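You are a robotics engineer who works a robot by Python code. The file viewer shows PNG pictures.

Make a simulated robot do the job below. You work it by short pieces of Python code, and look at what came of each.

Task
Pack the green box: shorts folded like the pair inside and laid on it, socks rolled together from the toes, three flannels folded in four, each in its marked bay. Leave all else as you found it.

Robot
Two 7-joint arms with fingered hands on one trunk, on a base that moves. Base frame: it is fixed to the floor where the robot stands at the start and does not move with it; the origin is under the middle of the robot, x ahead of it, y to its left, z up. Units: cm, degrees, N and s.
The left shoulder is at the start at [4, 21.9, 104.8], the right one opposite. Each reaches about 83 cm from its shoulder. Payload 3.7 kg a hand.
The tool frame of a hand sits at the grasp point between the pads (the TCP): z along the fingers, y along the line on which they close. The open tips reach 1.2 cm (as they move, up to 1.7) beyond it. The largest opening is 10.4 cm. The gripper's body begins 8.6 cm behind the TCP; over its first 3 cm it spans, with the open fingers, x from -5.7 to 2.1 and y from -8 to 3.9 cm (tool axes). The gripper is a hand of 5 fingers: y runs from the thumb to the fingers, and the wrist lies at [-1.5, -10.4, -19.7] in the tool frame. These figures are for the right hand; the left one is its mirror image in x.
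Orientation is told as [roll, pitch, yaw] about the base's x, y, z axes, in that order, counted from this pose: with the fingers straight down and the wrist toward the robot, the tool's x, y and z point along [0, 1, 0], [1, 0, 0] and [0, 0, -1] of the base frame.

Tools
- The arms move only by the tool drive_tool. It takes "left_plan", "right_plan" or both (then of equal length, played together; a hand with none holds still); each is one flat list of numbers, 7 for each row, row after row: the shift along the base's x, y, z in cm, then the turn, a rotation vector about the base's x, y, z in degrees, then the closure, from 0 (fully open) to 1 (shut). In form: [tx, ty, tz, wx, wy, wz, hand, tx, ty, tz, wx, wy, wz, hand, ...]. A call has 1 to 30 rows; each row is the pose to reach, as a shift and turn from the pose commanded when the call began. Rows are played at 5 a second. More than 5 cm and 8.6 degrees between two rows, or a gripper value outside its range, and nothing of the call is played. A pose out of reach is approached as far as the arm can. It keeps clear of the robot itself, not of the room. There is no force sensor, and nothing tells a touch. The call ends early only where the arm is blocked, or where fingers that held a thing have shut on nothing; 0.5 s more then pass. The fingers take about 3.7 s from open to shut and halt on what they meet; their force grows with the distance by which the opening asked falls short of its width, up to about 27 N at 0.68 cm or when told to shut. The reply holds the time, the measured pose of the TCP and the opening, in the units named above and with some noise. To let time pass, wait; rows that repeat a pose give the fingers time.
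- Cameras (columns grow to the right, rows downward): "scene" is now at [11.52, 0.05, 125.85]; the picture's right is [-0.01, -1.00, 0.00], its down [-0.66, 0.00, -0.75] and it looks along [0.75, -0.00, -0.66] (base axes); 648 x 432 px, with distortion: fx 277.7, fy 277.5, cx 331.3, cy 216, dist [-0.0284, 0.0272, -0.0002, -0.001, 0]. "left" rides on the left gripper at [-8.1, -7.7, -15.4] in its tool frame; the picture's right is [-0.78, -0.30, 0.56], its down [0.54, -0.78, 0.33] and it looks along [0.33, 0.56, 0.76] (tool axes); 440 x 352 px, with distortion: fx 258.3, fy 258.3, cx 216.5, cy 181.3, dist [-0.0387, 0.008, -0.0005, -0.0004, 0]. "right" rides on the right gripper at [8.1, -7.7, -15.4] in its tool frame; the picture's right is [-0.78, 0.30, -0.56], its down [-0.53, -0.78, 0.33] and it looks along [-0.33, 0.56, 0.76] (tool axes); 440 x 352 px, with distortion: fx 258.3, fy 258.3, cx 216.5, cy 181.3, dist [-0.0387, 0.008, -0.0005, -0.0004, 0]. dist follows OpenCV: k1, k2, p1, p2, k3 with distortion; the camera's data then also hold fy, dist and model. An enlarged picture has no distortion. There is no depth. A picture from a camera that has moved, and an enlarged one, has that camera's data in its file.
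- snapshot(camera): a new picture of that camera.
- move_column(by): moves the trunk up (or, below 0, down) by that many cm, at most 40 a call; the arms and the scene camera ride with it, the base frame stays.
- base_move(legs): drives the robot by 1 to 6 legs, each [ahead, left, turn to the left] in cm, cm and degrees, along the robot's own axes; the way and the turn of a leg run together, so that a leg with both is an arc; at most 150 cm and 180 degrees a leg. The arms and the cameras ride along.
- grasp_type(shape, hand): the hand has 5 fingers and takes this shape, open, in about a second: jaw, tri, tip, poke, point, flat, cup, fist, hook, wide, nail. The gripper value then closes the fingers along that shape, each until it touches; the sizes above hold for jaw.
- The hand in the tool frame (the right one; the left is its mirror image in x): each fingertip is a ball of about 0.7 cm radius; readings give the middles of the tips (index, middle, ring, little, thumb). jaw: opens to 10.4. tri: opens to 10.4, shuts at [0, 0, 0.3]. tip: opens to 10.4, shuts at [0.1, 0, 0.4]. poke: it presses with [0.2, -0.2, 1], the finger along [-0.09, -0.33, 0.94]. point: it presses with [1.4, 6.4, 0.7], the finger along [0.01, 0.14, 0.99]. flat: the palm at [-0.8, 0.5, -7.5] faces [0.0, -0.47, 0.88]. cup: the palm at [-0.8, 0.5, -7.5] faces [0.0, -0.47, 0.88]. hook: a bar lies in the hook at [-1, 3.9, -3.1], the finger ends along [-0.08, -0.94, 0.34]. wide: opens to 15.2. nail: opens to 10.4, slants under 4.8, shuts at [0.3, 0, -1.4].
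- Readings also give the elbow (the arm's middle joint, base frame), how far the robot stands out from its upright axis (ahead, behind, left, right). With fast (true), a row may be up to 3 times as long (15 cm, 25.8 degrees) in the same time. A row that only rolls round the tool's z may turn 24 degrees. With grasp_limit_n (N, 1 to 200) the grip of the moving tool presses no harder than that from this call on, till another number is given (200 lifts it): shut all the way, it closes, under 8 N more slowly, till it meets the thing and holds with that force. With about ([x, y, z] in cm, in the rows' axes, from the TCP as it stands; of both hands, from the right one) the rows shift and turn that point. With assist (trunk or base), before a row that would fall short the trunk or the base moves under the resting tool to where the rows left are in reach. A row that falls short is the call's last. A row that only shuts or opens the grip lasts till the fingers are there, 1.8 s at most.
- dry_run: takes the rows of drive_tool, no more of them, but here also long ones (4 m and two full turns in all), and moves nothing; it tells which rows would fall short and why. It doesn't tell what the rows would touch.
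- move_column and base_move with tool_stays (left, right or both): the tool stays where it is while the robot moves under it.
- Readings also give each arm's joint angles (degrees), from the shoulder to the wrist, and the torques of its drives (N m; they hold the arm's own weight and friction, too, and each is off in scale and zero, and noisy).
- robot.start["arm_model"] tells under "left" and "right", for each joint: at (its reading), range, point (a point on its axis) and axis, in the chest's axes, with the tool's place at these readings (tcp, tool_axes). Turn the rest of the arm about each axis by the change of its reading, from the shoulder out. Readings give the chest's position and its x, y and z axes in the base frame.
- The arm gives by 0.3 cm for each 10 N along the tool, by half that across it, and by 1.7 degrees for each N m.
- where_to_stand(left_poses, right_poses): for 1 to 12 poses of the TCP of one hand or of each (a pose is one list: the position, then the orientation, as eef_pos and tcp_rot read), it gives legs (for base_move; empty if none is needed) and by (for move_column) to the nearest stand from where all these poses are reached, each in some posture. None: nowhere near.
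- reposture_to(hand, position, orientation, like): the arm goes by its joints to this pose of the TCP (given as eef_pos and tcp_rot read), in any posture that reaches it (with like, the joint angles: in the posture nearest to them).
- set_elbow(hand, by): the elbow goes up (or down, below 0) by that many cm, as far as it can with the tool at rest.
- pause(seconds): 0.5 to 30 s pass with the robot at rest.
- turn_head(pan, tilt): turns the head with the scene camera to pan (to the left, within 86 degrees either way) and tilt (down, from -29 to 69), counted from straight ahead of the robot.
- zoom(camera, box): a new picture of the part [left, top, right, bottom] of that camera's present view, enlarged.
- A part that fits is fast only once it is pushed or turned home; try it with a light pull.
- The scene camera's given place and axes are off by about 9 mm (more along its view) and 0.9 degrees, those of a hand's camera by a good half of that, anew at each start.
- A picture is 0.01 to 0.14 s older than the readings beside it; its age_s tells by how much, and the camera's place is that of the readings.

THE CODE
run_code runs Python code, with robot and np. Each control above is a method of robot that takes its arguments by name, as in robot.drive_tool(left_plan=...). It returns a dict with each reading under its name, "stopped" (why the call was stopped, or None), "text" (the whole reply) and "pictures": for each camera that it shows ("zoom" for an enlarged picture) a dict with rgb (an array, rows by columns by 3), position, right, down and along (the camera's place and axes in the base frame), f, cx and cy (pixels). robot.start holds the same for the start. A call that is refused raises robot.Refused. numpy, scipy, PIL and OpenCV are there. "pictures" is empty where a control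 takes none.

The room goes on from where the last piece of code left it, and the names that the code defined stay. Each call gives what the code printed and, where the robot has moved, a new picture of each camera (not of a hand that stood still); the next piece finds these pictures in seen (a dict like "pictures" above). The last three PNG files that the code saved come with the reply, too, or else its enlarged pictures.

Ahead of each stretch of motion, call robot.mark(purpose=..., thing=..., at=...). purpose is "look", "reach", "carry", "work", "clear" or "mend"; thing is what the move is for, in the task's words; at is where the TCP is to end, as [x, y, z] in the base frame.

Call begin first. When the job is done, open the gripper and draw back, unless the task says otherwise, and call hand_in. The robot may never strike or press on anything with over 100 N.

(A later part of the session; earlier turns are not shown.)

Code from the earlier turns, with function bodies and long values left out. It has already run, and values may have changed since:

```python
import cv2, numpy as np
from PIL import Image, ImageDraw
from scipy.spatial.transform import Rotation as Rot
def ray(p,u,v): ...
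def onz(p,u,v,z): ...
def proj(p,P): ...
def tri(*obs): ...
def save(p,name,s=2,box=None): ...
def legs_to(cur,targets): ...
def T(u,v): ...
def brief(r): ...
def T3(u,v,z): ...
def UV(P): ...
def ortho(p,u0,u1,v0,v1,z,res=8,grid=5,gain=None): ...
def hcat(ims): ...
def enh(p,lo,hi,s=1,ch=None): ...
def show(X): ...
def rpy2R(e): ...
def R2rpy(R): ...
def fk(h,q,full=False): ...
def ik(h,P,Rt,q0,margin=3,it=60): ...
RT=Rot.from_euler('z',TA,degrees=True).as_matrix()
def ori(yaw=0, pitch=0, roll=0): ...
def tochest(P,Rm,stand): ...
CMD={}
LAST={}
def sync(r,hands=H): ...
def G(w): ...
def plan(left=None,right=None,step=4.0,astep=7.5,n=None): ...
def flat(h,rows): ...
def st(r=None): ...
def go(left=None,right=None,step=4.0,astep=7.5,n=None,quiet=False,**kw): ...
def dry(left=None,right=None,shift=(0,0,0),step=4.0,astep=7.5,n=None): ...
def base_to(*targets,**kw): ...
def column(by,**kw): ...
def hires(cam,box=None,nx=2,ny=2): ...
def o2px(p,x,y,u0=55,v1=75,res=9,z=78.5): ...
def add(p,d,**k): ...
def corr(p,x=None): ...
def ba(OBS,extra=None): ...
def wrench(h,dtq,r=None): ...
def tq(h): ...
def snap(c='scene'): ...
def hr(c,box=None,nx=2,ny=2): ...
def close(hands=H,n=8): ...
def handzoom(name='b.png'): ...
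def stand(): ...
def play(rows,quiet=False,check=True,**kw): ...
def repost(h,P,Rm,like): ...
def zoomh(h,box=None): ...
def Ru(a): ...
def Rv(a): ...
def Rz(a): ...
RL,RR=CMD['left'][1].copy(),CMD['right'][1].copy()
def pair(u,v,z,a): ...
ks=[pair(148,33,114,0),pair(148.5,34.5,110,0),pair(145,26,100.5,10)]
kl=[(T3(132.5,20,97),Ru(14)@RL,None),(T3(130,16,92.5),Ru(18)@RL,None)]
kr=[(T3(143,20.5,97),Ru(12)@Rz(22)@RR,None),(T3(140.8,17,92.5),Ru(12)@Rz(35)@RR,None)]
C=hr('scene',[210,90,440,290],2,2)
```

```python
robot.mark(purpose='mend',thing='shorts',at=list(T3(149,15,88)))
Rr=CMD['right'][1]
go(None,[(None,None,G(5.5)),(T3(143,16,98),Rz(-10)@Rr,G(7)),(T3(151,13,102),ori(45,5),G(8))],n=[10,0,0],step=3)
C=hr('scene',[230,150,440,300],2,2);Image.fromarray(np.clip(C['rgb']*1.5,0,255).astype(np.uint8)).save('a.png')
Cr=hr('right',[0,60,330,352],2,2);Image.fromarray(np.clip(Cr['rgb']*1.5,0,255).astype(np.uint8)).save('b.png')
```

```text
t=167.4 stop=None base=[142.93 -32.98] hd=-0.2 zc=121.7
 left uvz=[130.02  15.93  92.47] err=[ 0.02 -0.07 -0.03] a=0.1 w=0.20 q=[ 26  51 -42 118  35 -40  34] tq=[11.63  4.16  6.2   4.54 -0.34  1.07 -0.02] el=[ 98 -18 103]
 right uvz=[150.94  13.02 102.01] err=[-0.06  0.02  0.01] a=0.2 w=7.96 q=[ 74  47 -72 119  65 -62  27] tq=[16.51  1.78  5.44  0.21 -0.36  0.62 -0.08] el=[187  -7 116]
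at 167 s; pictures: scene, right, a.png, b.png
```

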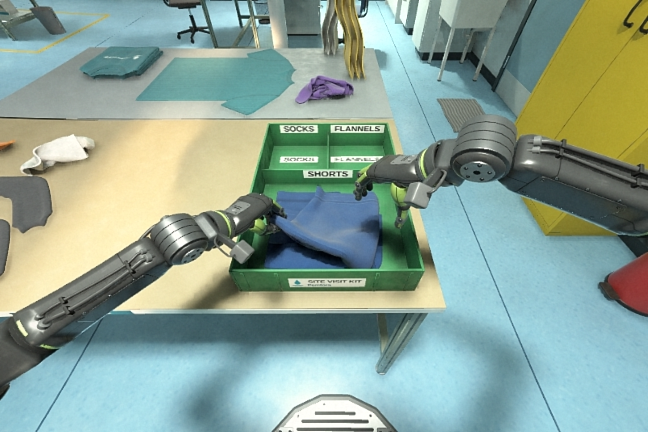

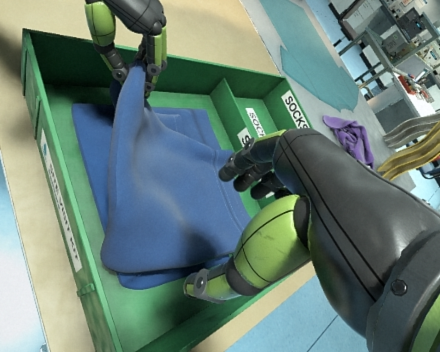

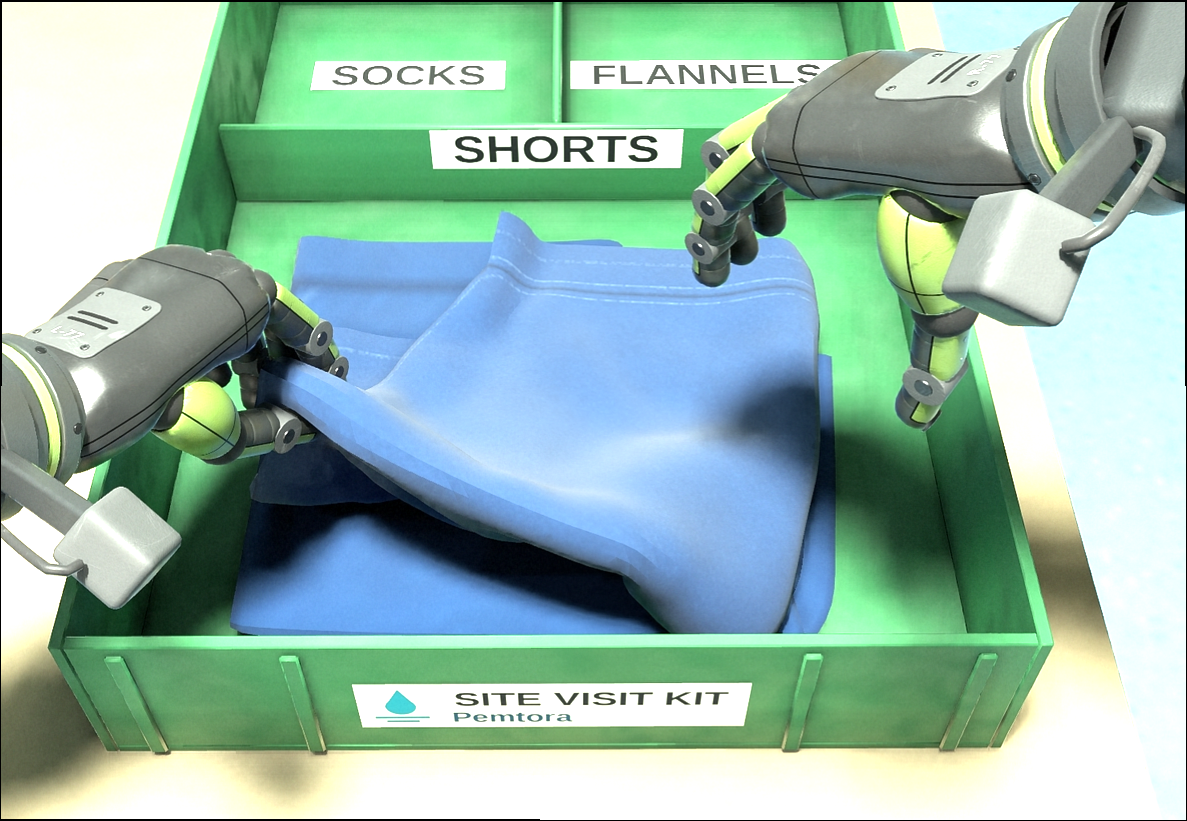

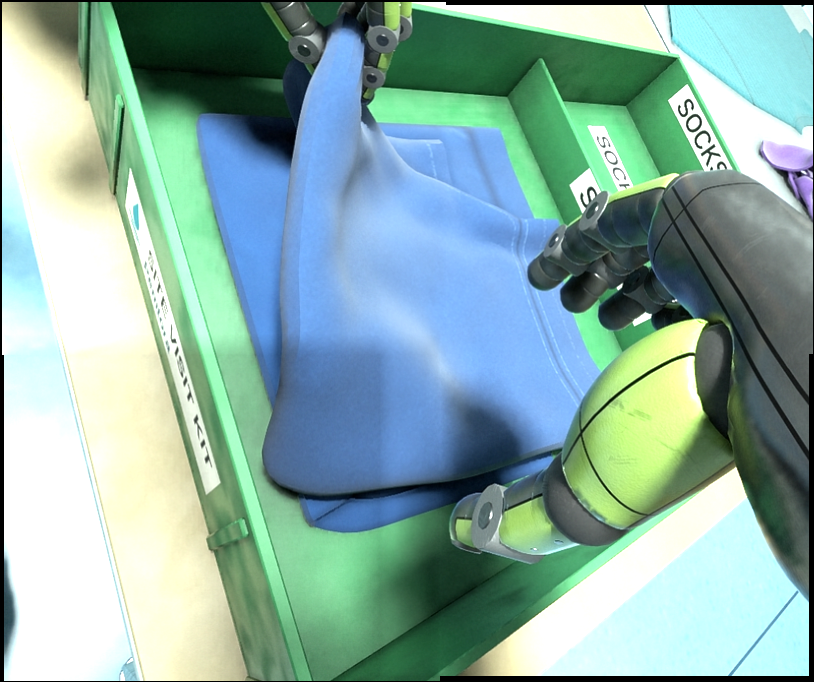

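```python
hcat([ortho(C,120,165,3,45,85.5,res=14,gain=(0,170)),ortho(Cr,120,165,3,45,85.5,res=14,gain=(0,170))]).save('a.png')
hcat([ortho(C,120,165,3,45,87.5,res=14,gain=(0,170)),ortho(Cr,120,165,3,45,87.5,res=14,gain=(0,170))]).save('b.png')
```

```text
at 167 s; pictures: a.png, b.png
```

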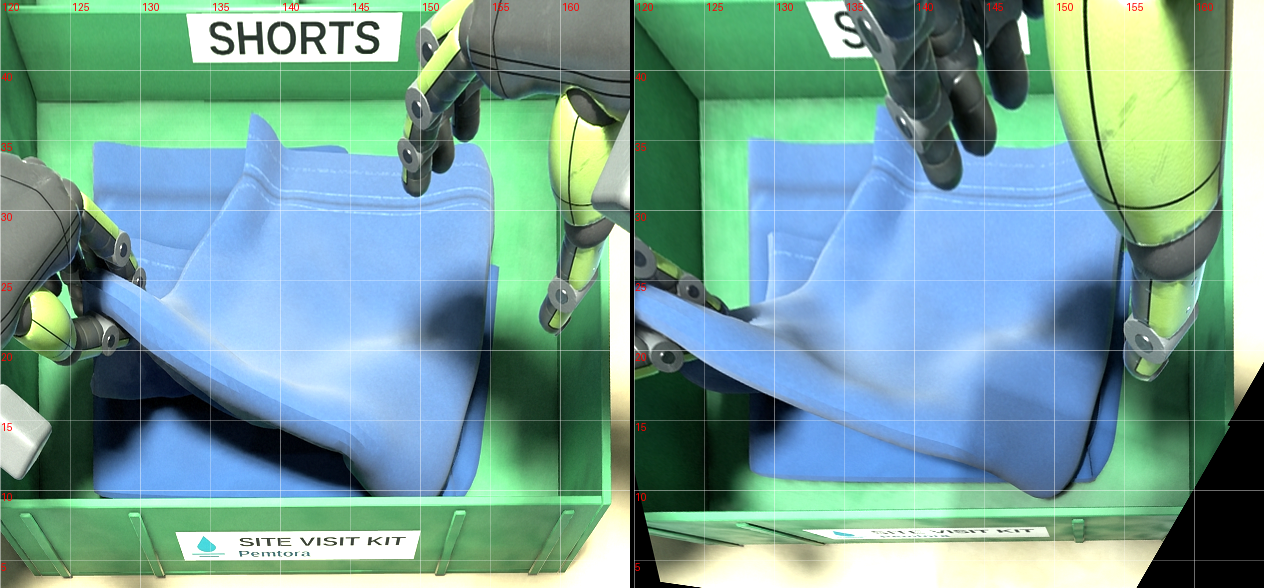

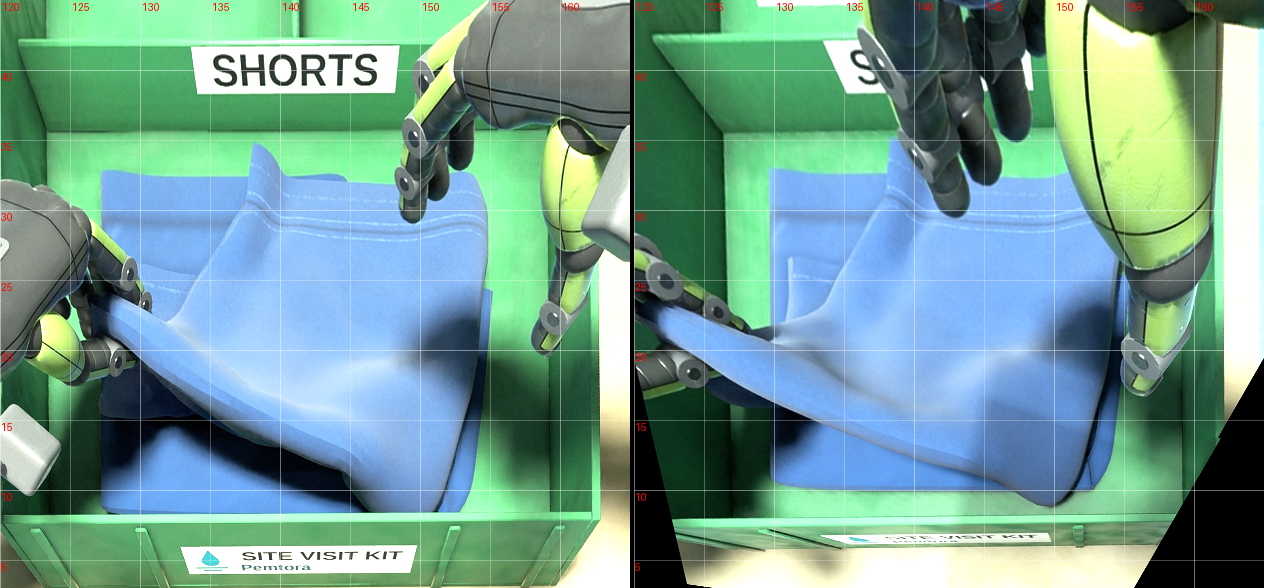

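```python
go([(T3(129,21.5,99.5),Ru(4)@Rv(12)@RL,None)],[(T3(152,13,99),ori(5,0),G(6.5))],step=2.5)
C=hr('scene',[230,140,440,290],2,2);Image.fromarray(np.clip(C['rgb']*1.5,0,255).astype(np.uint8)).save('a.png')
Cr=hr('right',[0,60,330,352],2,2);Image.fromarray(np.clip(Cr['rgb']*1.5,0,255).astype(np.uint8)).save('b.png')
hcat([ortho(C,120,165,3,45,87.5,res=14,gain=(0,170)),ortho(Cr,120,165,3,45,87.5,res=14,gain=(0,170))]).save('c.png')
```

```text
t=169.8 stop=None base=[142.93 -32.98] hd=-0.2 zc=121.7
 left uvz=[128.95  21.53  99.36] err=[-0.05  0.03 -0.14] a=0.2 w=0.20 q=[ 53  41 -47 105  53 -71  27] tq=[16.35  2.3   7.    3.45 -0.4   0.9   0.03] el=[101  -8 108]
 right uvz=[151.83  12.93  99.02] err=[-0.17 -0.07  0.02] a=0.1 w=6.67 q=[ 71  37 -74 122  43 -91  73] tq=[16.22  1.67  4.9   0.59 -0.96  0.3  -0.03] el=[182  -4 114]
at 170 s; pictures: scene, right, left, a.png, b.png, c.png
```

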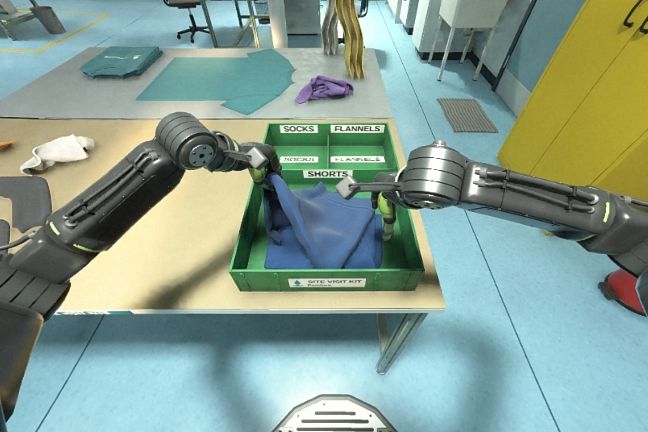

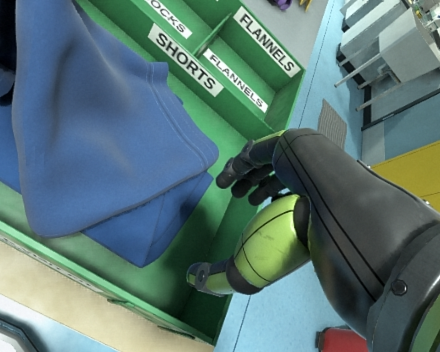

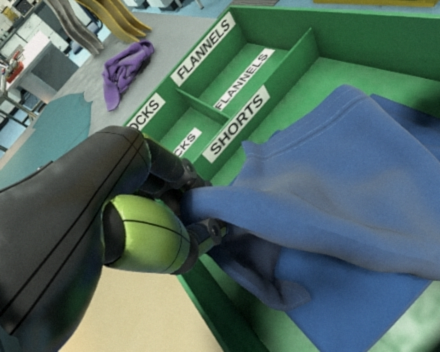

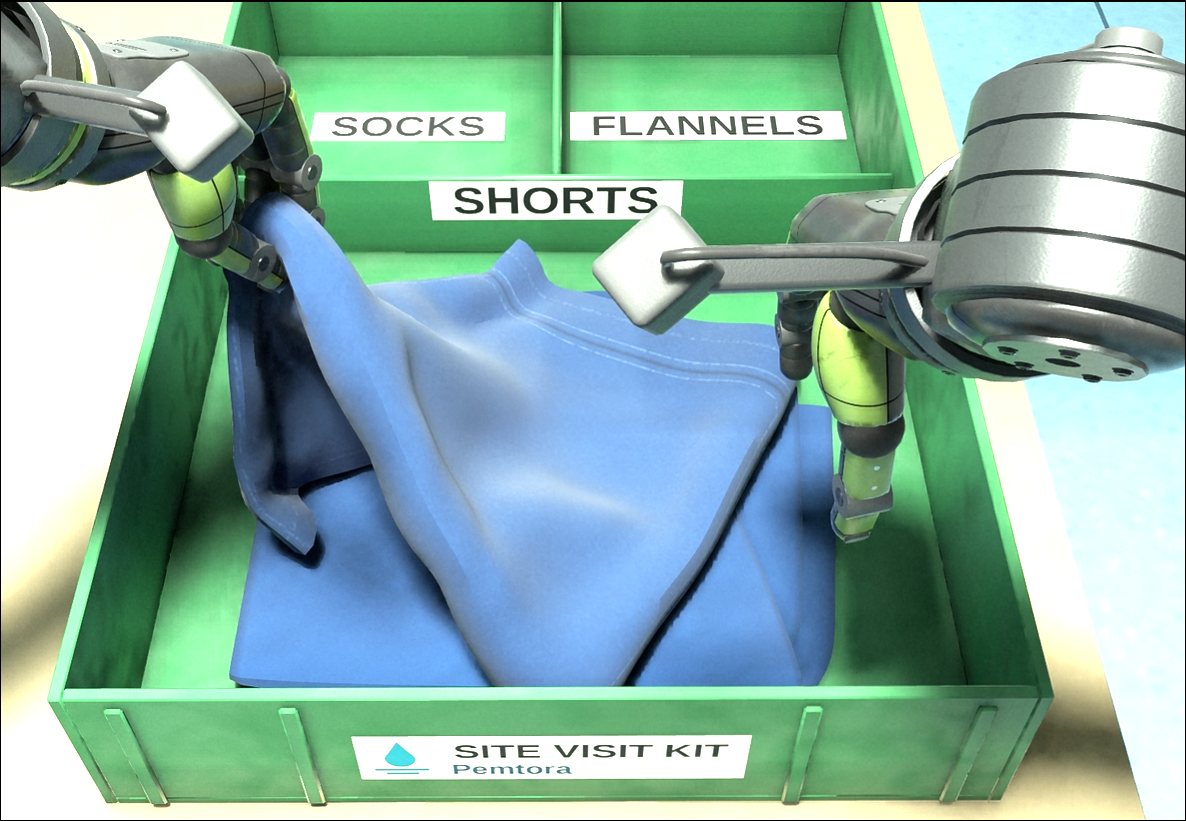

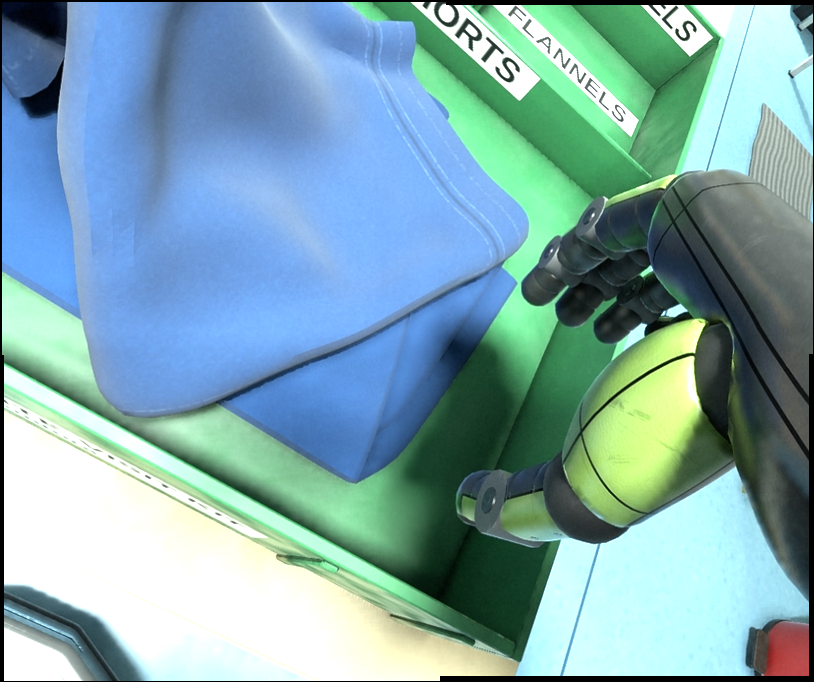

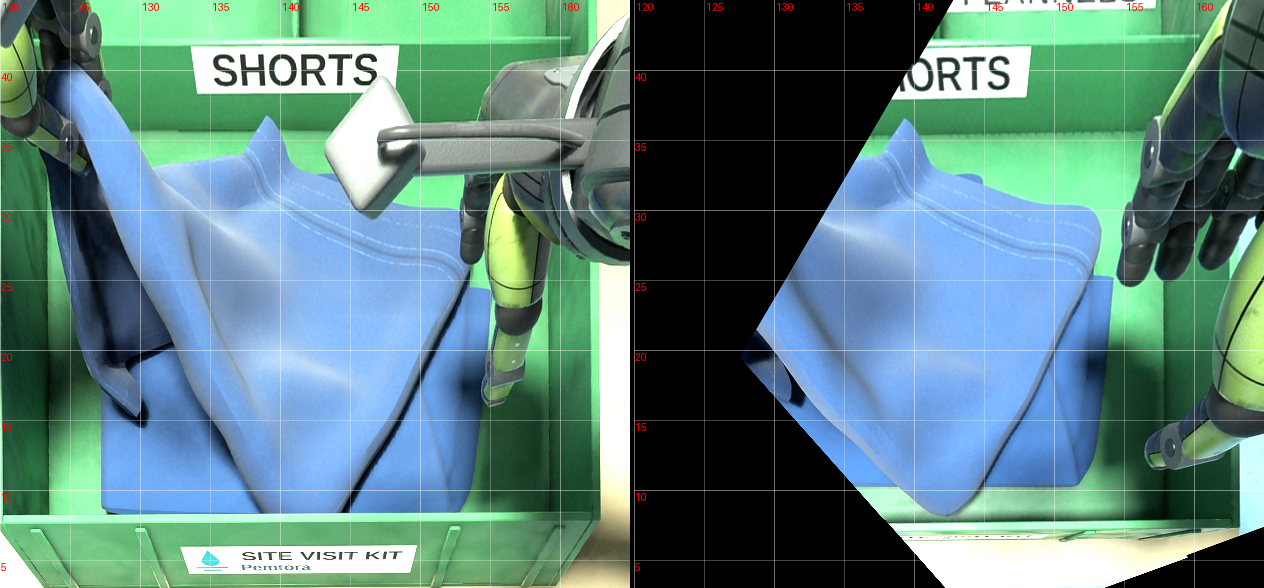

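```python
def mark_pts(p,pts,s=1,gain=1.4,r=4):
    im=Image.fromarray(np.clip(p['rgb']*float(gain),0,255).astype(np.uint8));d=ImageDraw.Draw(im)
    for i,(x,y) in enumerate(proj(p,pts)): d.ellipse([x-r,y-r,x+r,y+r],outline=(255,0,0),width=2);d.text((x+6,y-6),str(i),fill=(255,255,0))
    return im
Rg=ori(-40,0,20);Pg=T3(138.4,14.0,87.2)
pts=[T3(137.8,13.4,90),T3(142,9.5,84.5),Pg,Pg+3.6*Rg[:,1],Pg-3.6*Rg[:,1]]
mark_pts(C,pts).save('a.png');mark_pts(Cr,pts).save('b.png')
dry([(None,Ru(4)@Rv(-4)@RL,None),None,None],[(T3(144,13,97),ori(-25,0,15),G(5.8)),(Pg-5*Rg[:,2],Rg,None),(Pg,None,None)],step=3)
```

```text
10 rows: every row is in reach
left fingertips at the last pose, as now bent (base frame): [[181.3, -0.5, 99.4], [179.2, -0.7, 99.0], [177.9, 0.2, 98.6], [176.3, 1.2, 99.2], [180.1, -1.8, 99.5]]
right fingertips at the last pose, as now bent (base frame): [[190.5, -7.2, 87.1], [191.7, -8.3, 86.5], [192.8, -9.5, 86.3], [194.1, -10.7, 86.9], [185.1, -12.9, 86.9]]
at 170 s; pictures: scene, a.png, b.png
```

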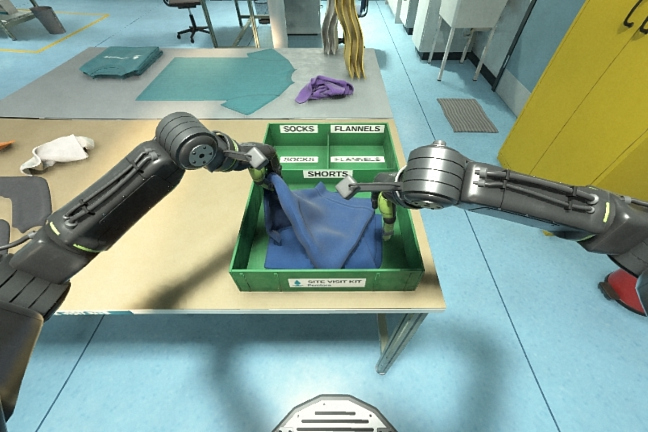

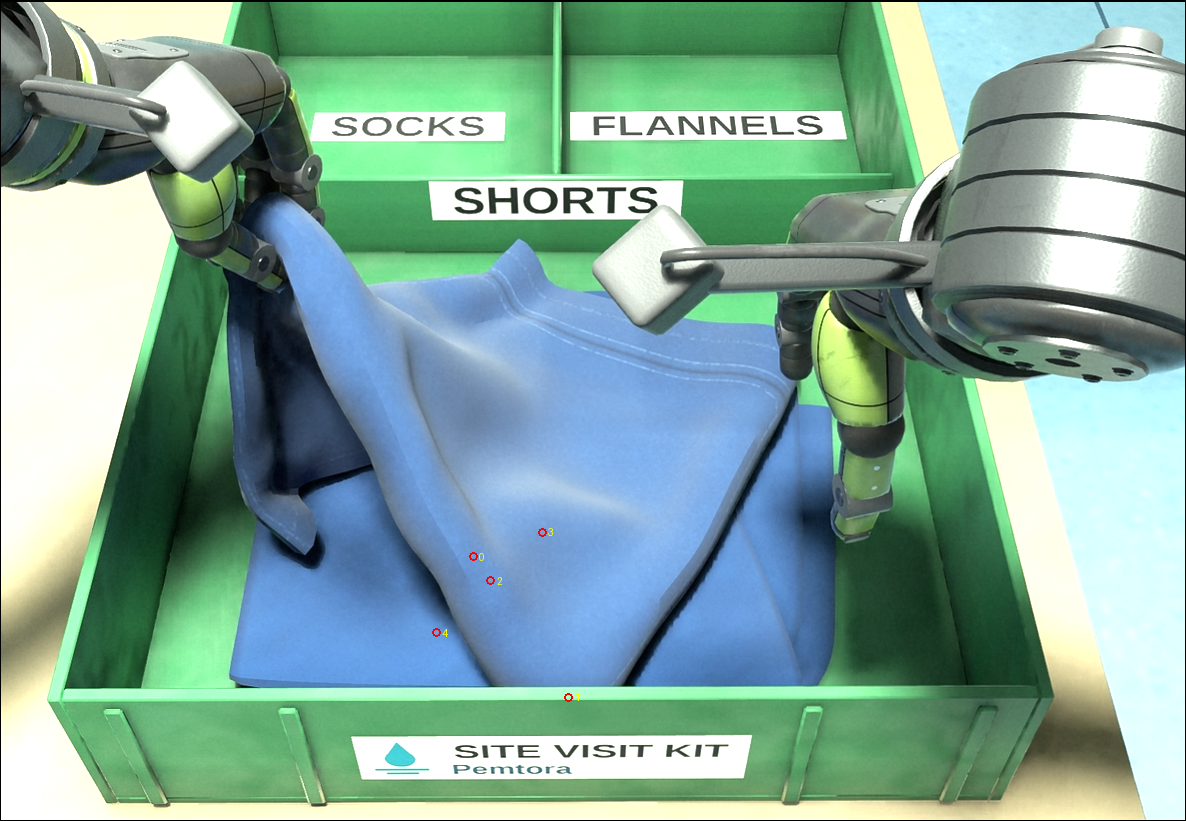

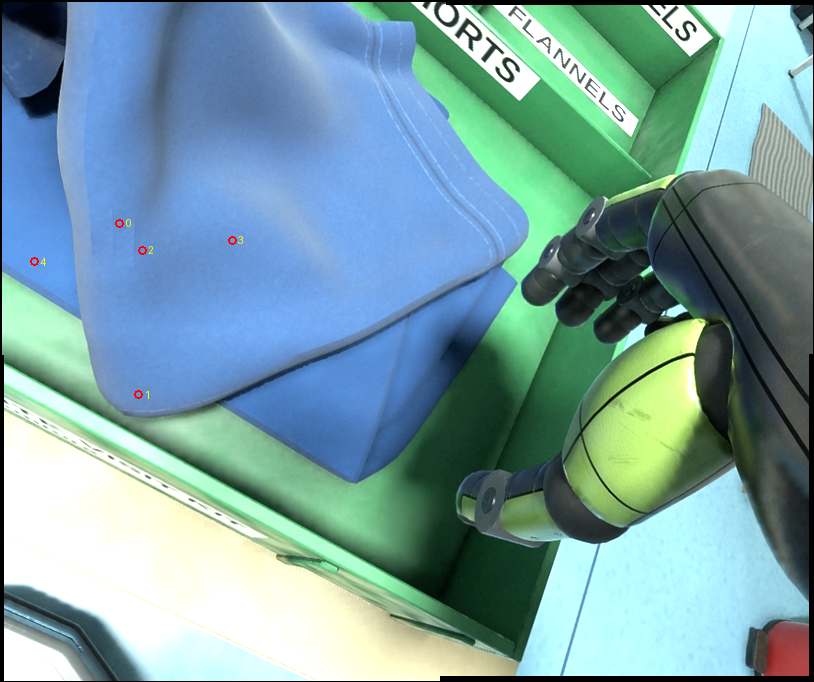

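```python
Rg=ori(-40,0,17);Pg=T3(139,14.2,85.8)
go([(None,Ru(4)@Rv(-4)@RL,None),None,None],[(T3(144,13,97),ori(-25,0,15),G(5.8)),(Pg-5*Rg[:,2],Rg,None),(Pg,None,None)],step=[3,3,1.5])
ok=close(['right'],10);print(ok,LAST['right_fingertips'])
Cr=hr('right',[0,60,330,352],2,2);Image.fromarray(np.clip(Cr['rgb']*1.5,0,255).astype(np.uint8)).save('b.png')
```

```text
t=173.2 stop=None base=[142.93 -32.99] hd=-0.2 zc=121.6
 left uvz=[128.86  21.51  99.39] err=[-0.14  0.01 -0.11] a=0.3 w=0.20 q=[ 46  46 -41 103  66 -57  23] tq=[16.04  3.31  6.98  3.72  0.06  1.24  0.03] el=[100 -11 107]
 right uvz=[138.88  14.14  85.77] err=[-0.12 -0.06 -0.03] a=0.2 w=5.97 q=[  55    7  -84   95   15 -102  125] tq=[16.63 -1.56  4.33  2.18 -0.89 -0.07 -0.01] el=[167  -3 104]
t=177.4 stop=None base=[142.93 -32.98] hd=-0.2 zc=121.6
 left uvz=[128.9   21.48  99.44] err=[-0.1  -0.02 -0.06] a=0.3 w=0.20 q=[ 46  45 -41 103  66 -57  23] tq=[15.77  3.39  7.14  3.82  0.01  1.3   0.03] el=[100 -11 107]
 right uvz=[138.97  14.18  85.79] err=[-0.03 -0.02 -0.01] a=0.2 w=1.05 q=[  55    7  -84   95   15 -102  125] tq=[15.42 -1.81  4.36  2.34 -0.81 -0.21 -0.03] el=[167  -3 104]
True [[0.56, 1.58, 0.36], [-1.11, 1.4, 0.42], [-2.84, 1.02, 0.1], [-4.31, 1.06, -1.18], [0.2, -0.21, 0.01]]
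at 178 s; pictures: scene, right, left, b.png
```

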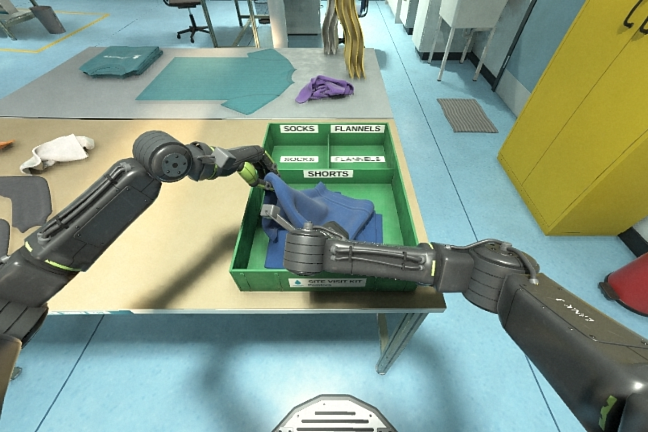

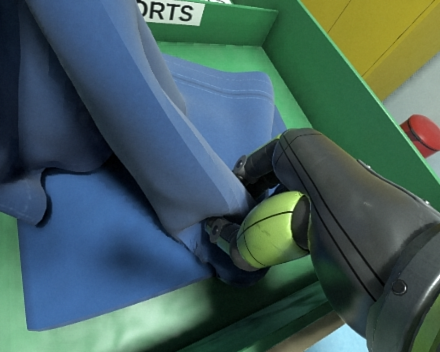

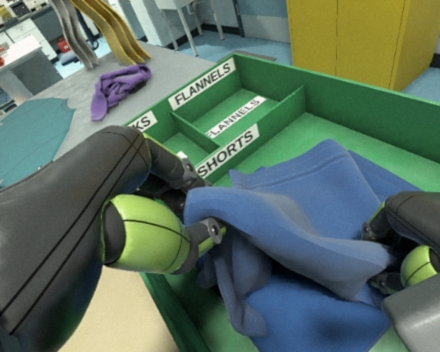

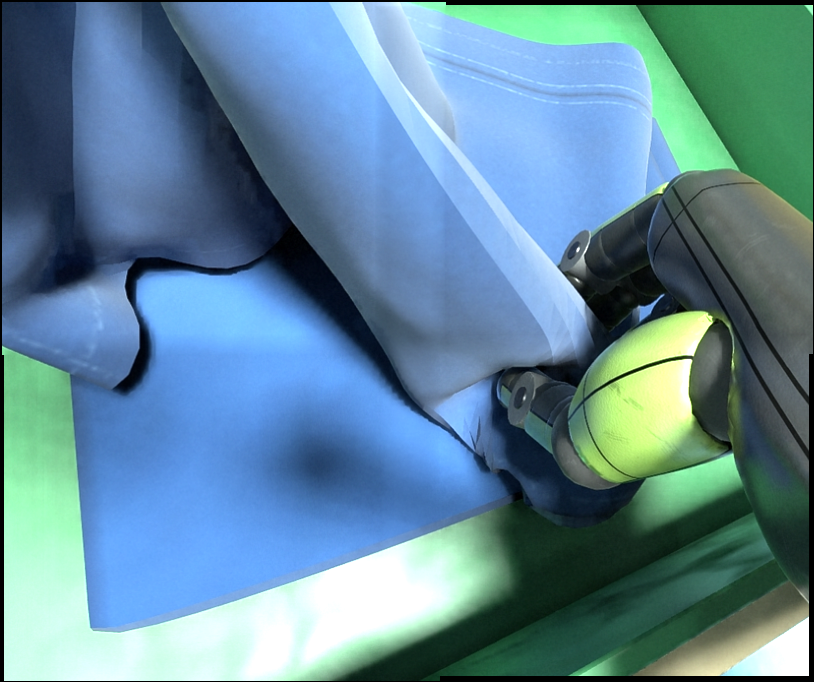

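```python
go([(T3(129.3,23,103),RL,None),(T3(129.5,27,112),ori(-18,10,-12),None)],[(T3(145,19,94),ori(-15,3,10),None),(T3(148.6,27,112),ori(18,10,0),None)],step=2.5,astep=6)
robot.pause(seconds=0.5)
C=hr('scene',[210,60,440,290],2,2);Image.fromarray(np.clip(C['rgb']*1.4,0,255).astype(np.uint8)).save('a.png')
Cr=snap('right');Cl=snap('left')
```

```text
t=180.9 stop=None base=[142.93 -32.98] hd=-0.2 zc=121.7
 left uvz=[129.46  26.94 112.03] err=[-0.04 -0.06  0.03] a=0.2 w=0.20 q=[ 69  36 -43  93  61 -76  28] tq=[18.51  0.17  6.45  1.93 -0.22  0.81 -0.11] el=[104  -4 114]
 right uvz=[148.57  26.96 111.99] err=[-0.03 -0.04 -0.01] a=0.1 w=0.70 q=[ 88  28 -72  93  55 -73  46] tq=[21.43  1.3   6.4  -0.2  -1.14  0.62  0.06] el=[179   0 121]
at 182 s; pictures: scene, right, left, a.png
```

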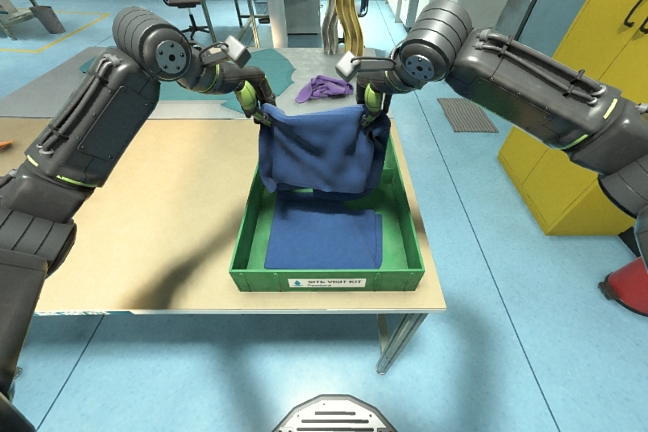

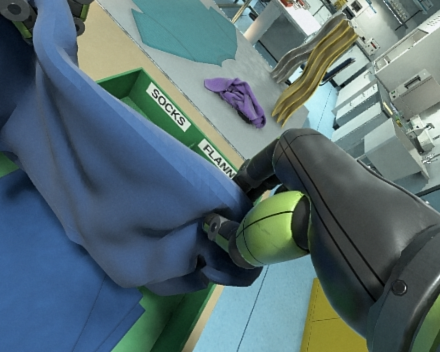

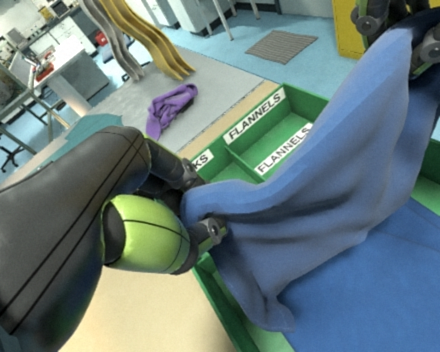

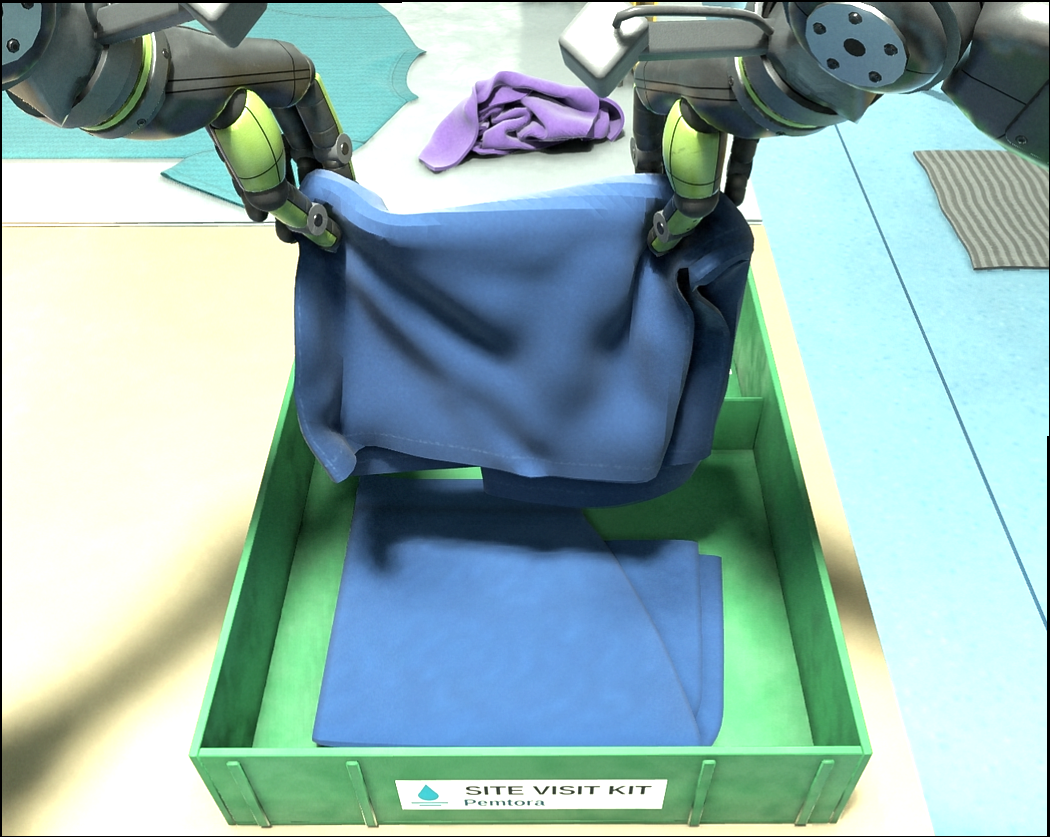

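```python
show(tri((C,338,482),(Cl,292,328)))
RL2=ori(-32,12,-8);RR2=ori(28,12,0)
go([(T3(130,40.5,111),RL2,None),(T3(130,41,102.5),None,None),(T3(130,36,100),None,None)],[(T3(150.3,40.5,111),RR2,None),(T3(150.3,41,102.5),None,None),(T3(150.3,36,100),None,None)],step=2.5,astep=6)
C=hr('scene',[210,60,440,290],2,2);Image.fromarray(np.clip(C['rgb']*1.4,0,255).astype(np.uint8)).save('a.png')
```

```text
[128.48  22.61] 96.95 [0.05, 0.05]
t=185.6 stop=None base=[142.93 -32.98] hd=-0.2 zc=121.6
 left uvz=[129.98  35.93  99.99] err=[-0.02 -0.07 -0.01] a=0.2 w=0.20 q=[ 65  24 -45  61  69 -58 -10] tq=[21.02  1.06  5.45  3.77  0.03  0.74 -0.18] el=[109  -1 110]
 right uvz=[150.34  35.97  99.97] err=[ 0.04 -0.03 -0.03] a=0.3 w=0.70 q=[ 76  23 -73  67  60 -48  17] tq=[24.15  1.09  6.07  0.43 -0.45  0.74  0.02] el=[176   0 115]
at 187 s; pictures: scene, right, left, a.png
```

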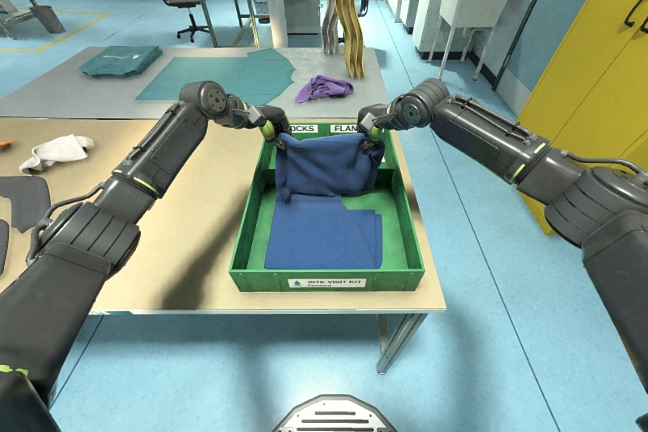

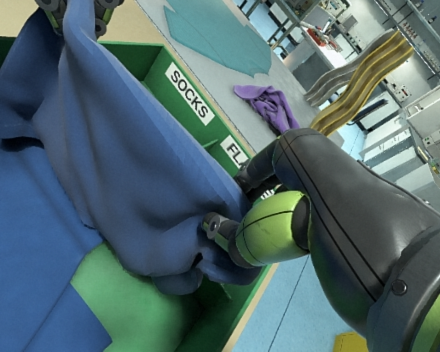

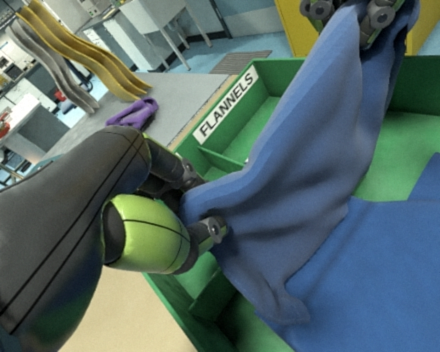

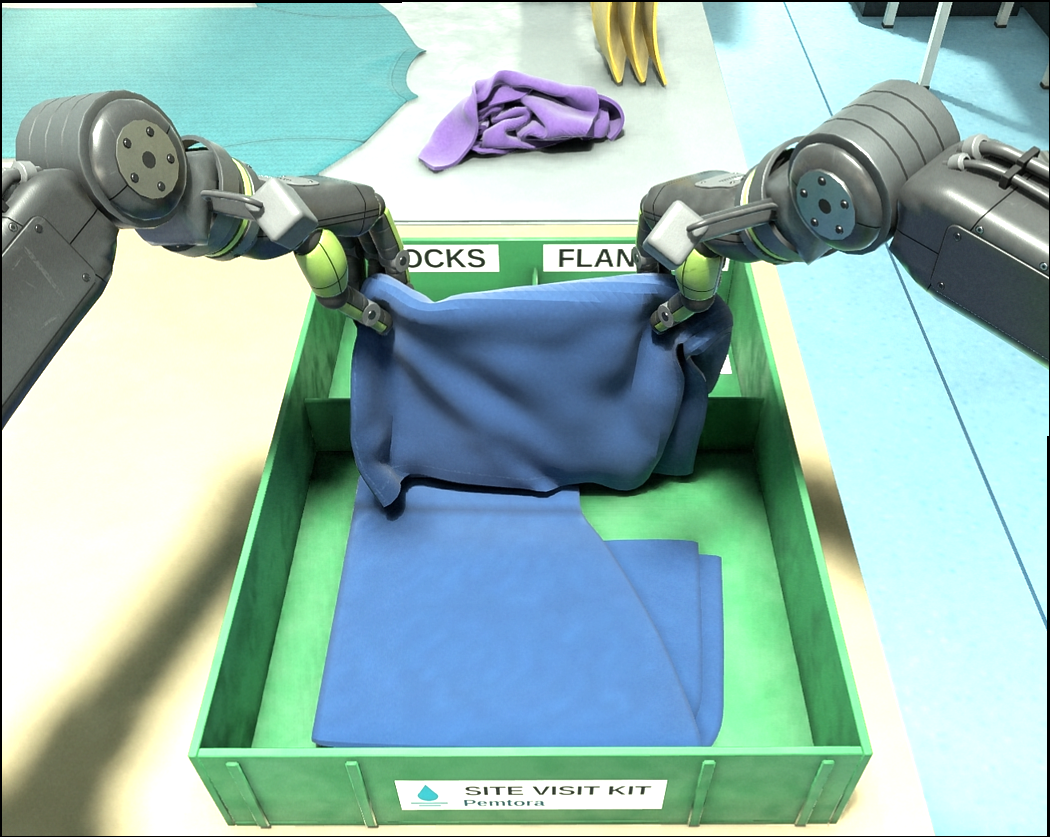

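```python
def both(v,z,a,ul=130,ur=150.3): return (T3(ul,v,z),Ru(a)@RL2,None),(T3(ur,v,z),Ru(a)@RR2,None)
ks=[both(39.5,100,0),both(38.5,97,0),both(30,94.8,6),both(23,92.5,10)]
go([k[0] for k in ks],[k[1] for k in ks],step=2.0,astep=6)
C=hr('scene',[210,120,440,300],2,2);Image.fromarray(np.clip(C['rgb']*1.4,0,255).astype(np.uint8)).save('a.png')
```

```text
t=190.3 stop=None base=[142.93 -32.99] hd=-0.2 zc=121.7
 left uvz=[129.97  22.89  92.54] err=[-0.03 -0.11  0.04] a=0.2 w=0.20 q=[ 36  42 -43 102  48 -44   9] tq=[14.7   3.62  6.02  3.87 -0.19  1.04 -0.1 ] el=[101 -13 103]
 right uvz=[150.22  22.91  92.55] err=[-0.08 -0.09  0.05] a=0.2 w=0.70 q=[ 54  38 -71 106  20 -50  47] tq=[16.97  1.74  6.36  2.31 -0.98  0.46  0.01] el=[183  -8 107]
at 190 s; pictures: scene, right, left, a.png
```

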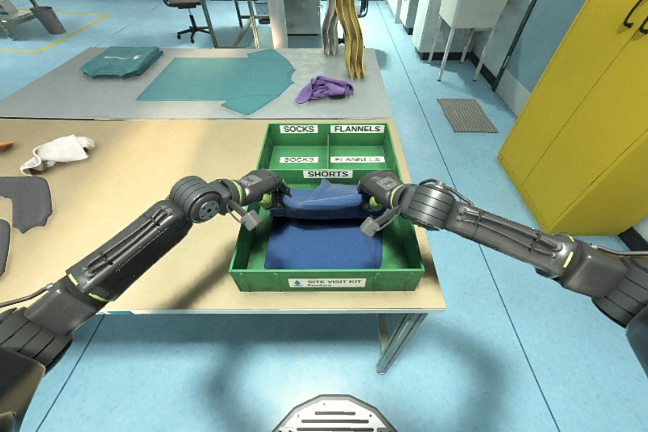

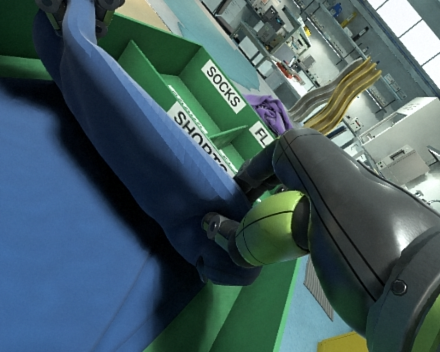

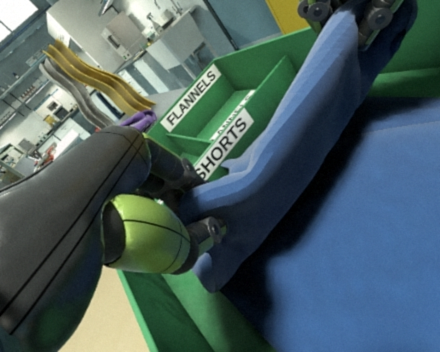

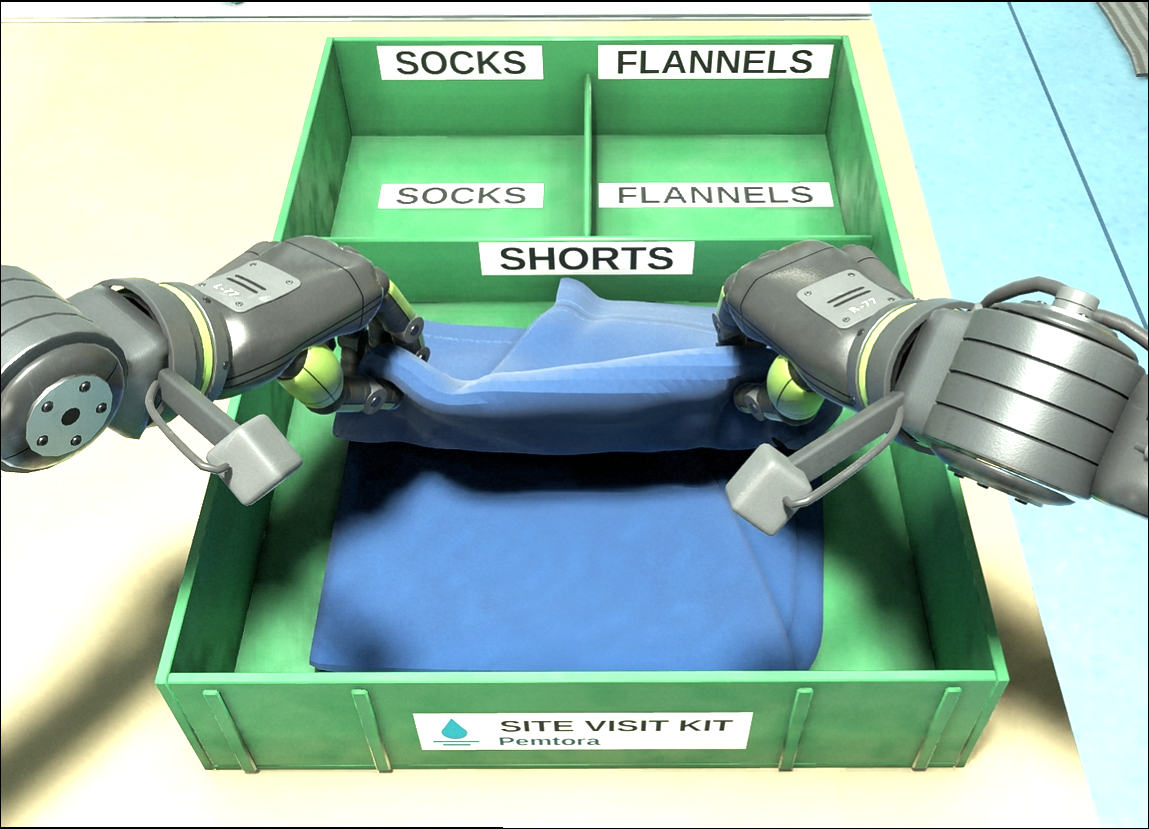

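```python
ks=[both(17.5,90.5,12,129.7,150.3),both(14,89,14,129.5,150.3)]
go([k[0] for k in ks],[k[1] for k in ks],step=2.0,astep=6)
robot.mark(purpose='clear',thing='shorts',at=list(T3(156,8,102)))
go([(T3(129.5,13.8,89.5),None,G(5)),(T3(127.5,11,94),None,G(6)),(T3(122,8,102),ori(-20,8,0),None)],[(T3(150.3,13.8,89.5),None,G(5)),(T3(152.3,11,94),None,G(6)),(T3(158,8,102),ori(20,8,0),None)],n=[9,0,0],step=3)
C=hr('scene',[210,120,440,300],2,2);Image.fromarray(np.clip(C['rgb']*1.4,0,255).astype(np.uint8)).save('a.png')
ortho(C,118,165,3,47,84.5,res=16,gain=(0,170)).save('b.png')
```

```text
t=191.8 stop=None base=[142.93 -32.99] hd=-0.2 zc=121.6
 left uvz=[129.43  13.91  89.08] err=[-0.07 -0.09  0.08] a=0.2 w=0.20 q=[ 16  49 -38 118  32 -37  19] tq=[10.33  4.73  5.5   4.23 -0.38  0.7  -0.15] el=[ 98 -21 101]
 right uvz=[150.22  13.89  89.12] err=[-0.08 -0.11  0.12] a=0.4 w=0.70 q=[ 40  43 -72 121  -2 -55  57] tq=[13.57  2.97  4.77  3.07 -1.08  0.24 -0.05] el=[185 -13 103]
t=198.0 stop=None base=[142.93 -32.99] hd=-0.2 zc=121.7
 left uvz=[121.93   7.99 101.91] err=[-0.07 -0.01 -0.09] a=0.3 w=5.93 q=[ 30  63 -26 139  51 -76  38] tq=[ 8.92  5.4   5.32  1.67 -0.64  0.82 -0.09] el=[ 93 -19 109]
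 right uvz=[157.92   7.96 102.02] err=[-0.08 -0.04  0.02] a=0.1 w=5.81 q=[ 59  58 -60 139  45 -78  55] tq=[11.08  2.76  4.35  0.15 -1.01  0.43 -0.03] el=[191 -13 113]
at 198 s; pictures: scene, right, left, a.png, b.png
```

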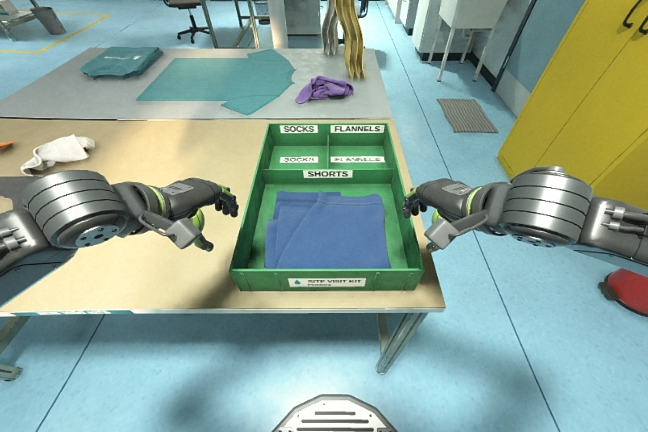

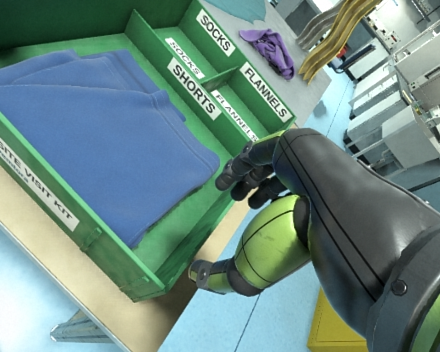

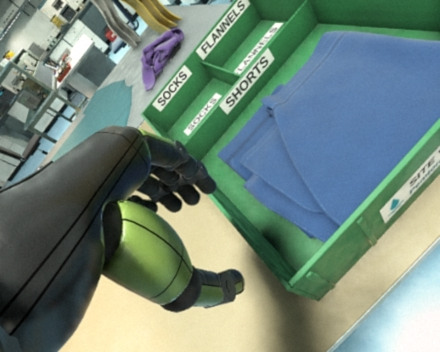

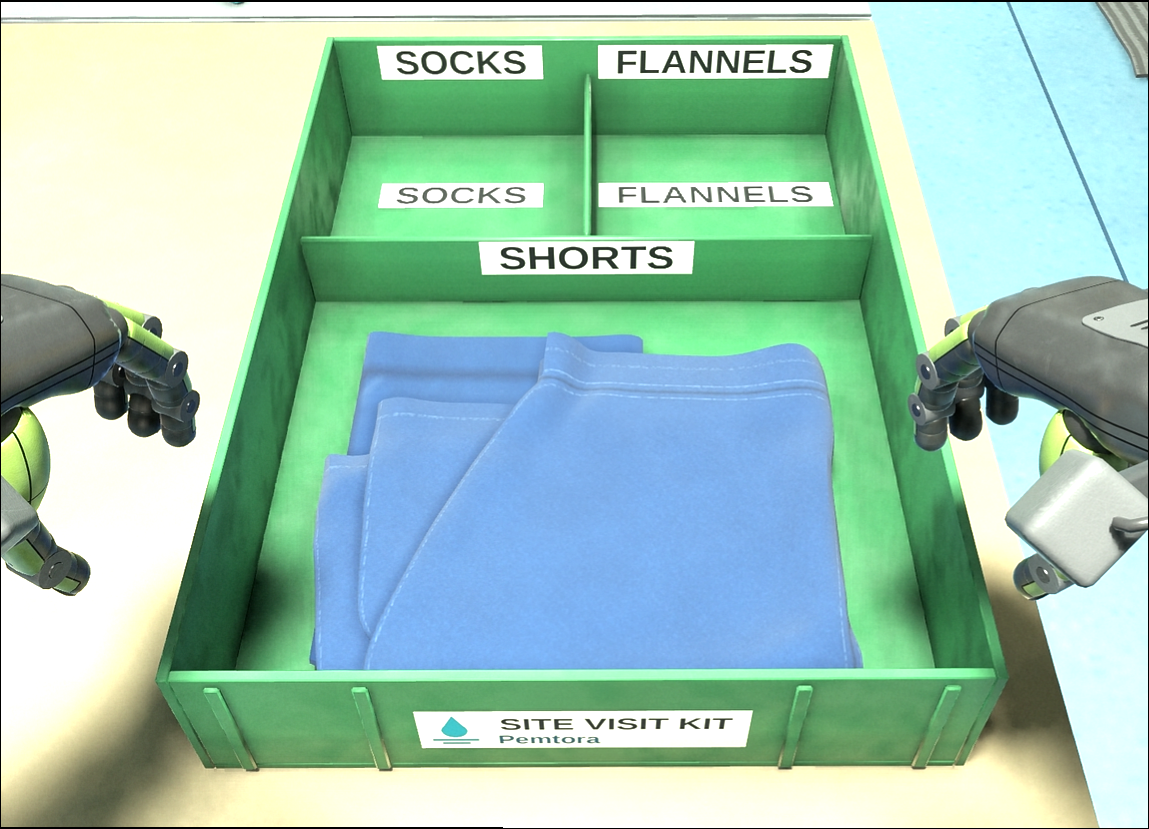

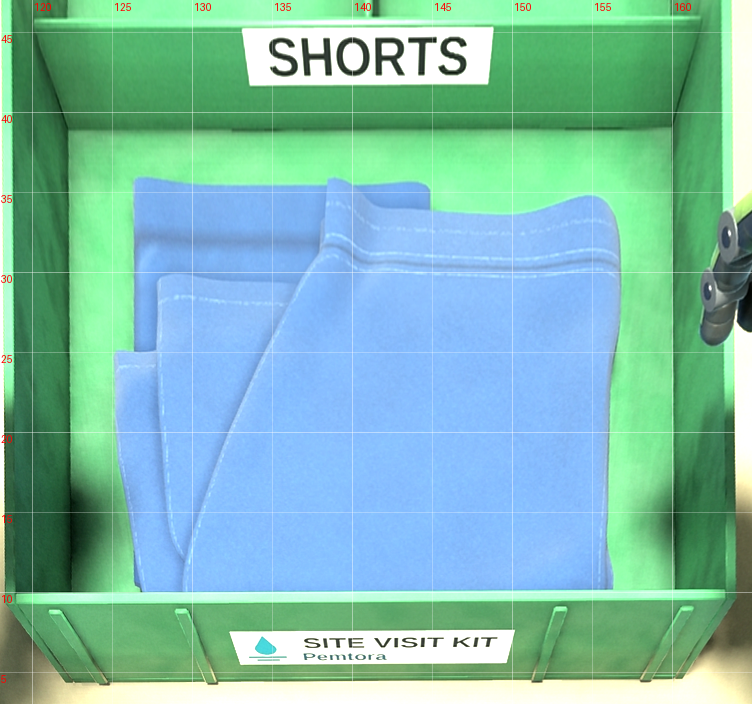

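```python
robot.mark(purpose='reach',thing='socks',at=list(T3(52,34,82)))
base_to((45,-31,0));column(-9);st()
C=hr('scene',[120,90,480,330],3,2)
ortho(C,10,80,-2,66,80.7,res=13).save('a.png')
```

```text
t=205.1 stop=None base=[ 44.57 -29.28] hd=-2.2 zc=112.6
 left uvz=[24.88 12.36 93.01] err=[0. 0. 0.] a=0.0 w=5.93 q=[ 30  63 -26 139  52 -76  37] tq=[ 9.08  5.43  5.33  1.38 -0.69  0.79 -0.09] el=[ -4 -14 100]
 right uvz=[60.82 11.18 93.11] err=[0. 0. 0.] a=0.0 w=5.81 q=[ 59  58 -60 139  45 -78  55] tq=[11.32  2.97  4.25  0.27 -0.94  0.52 -0.01] el=[ 93 -11 104]
at 205 s; pictures: scene, right, left, a.png
```

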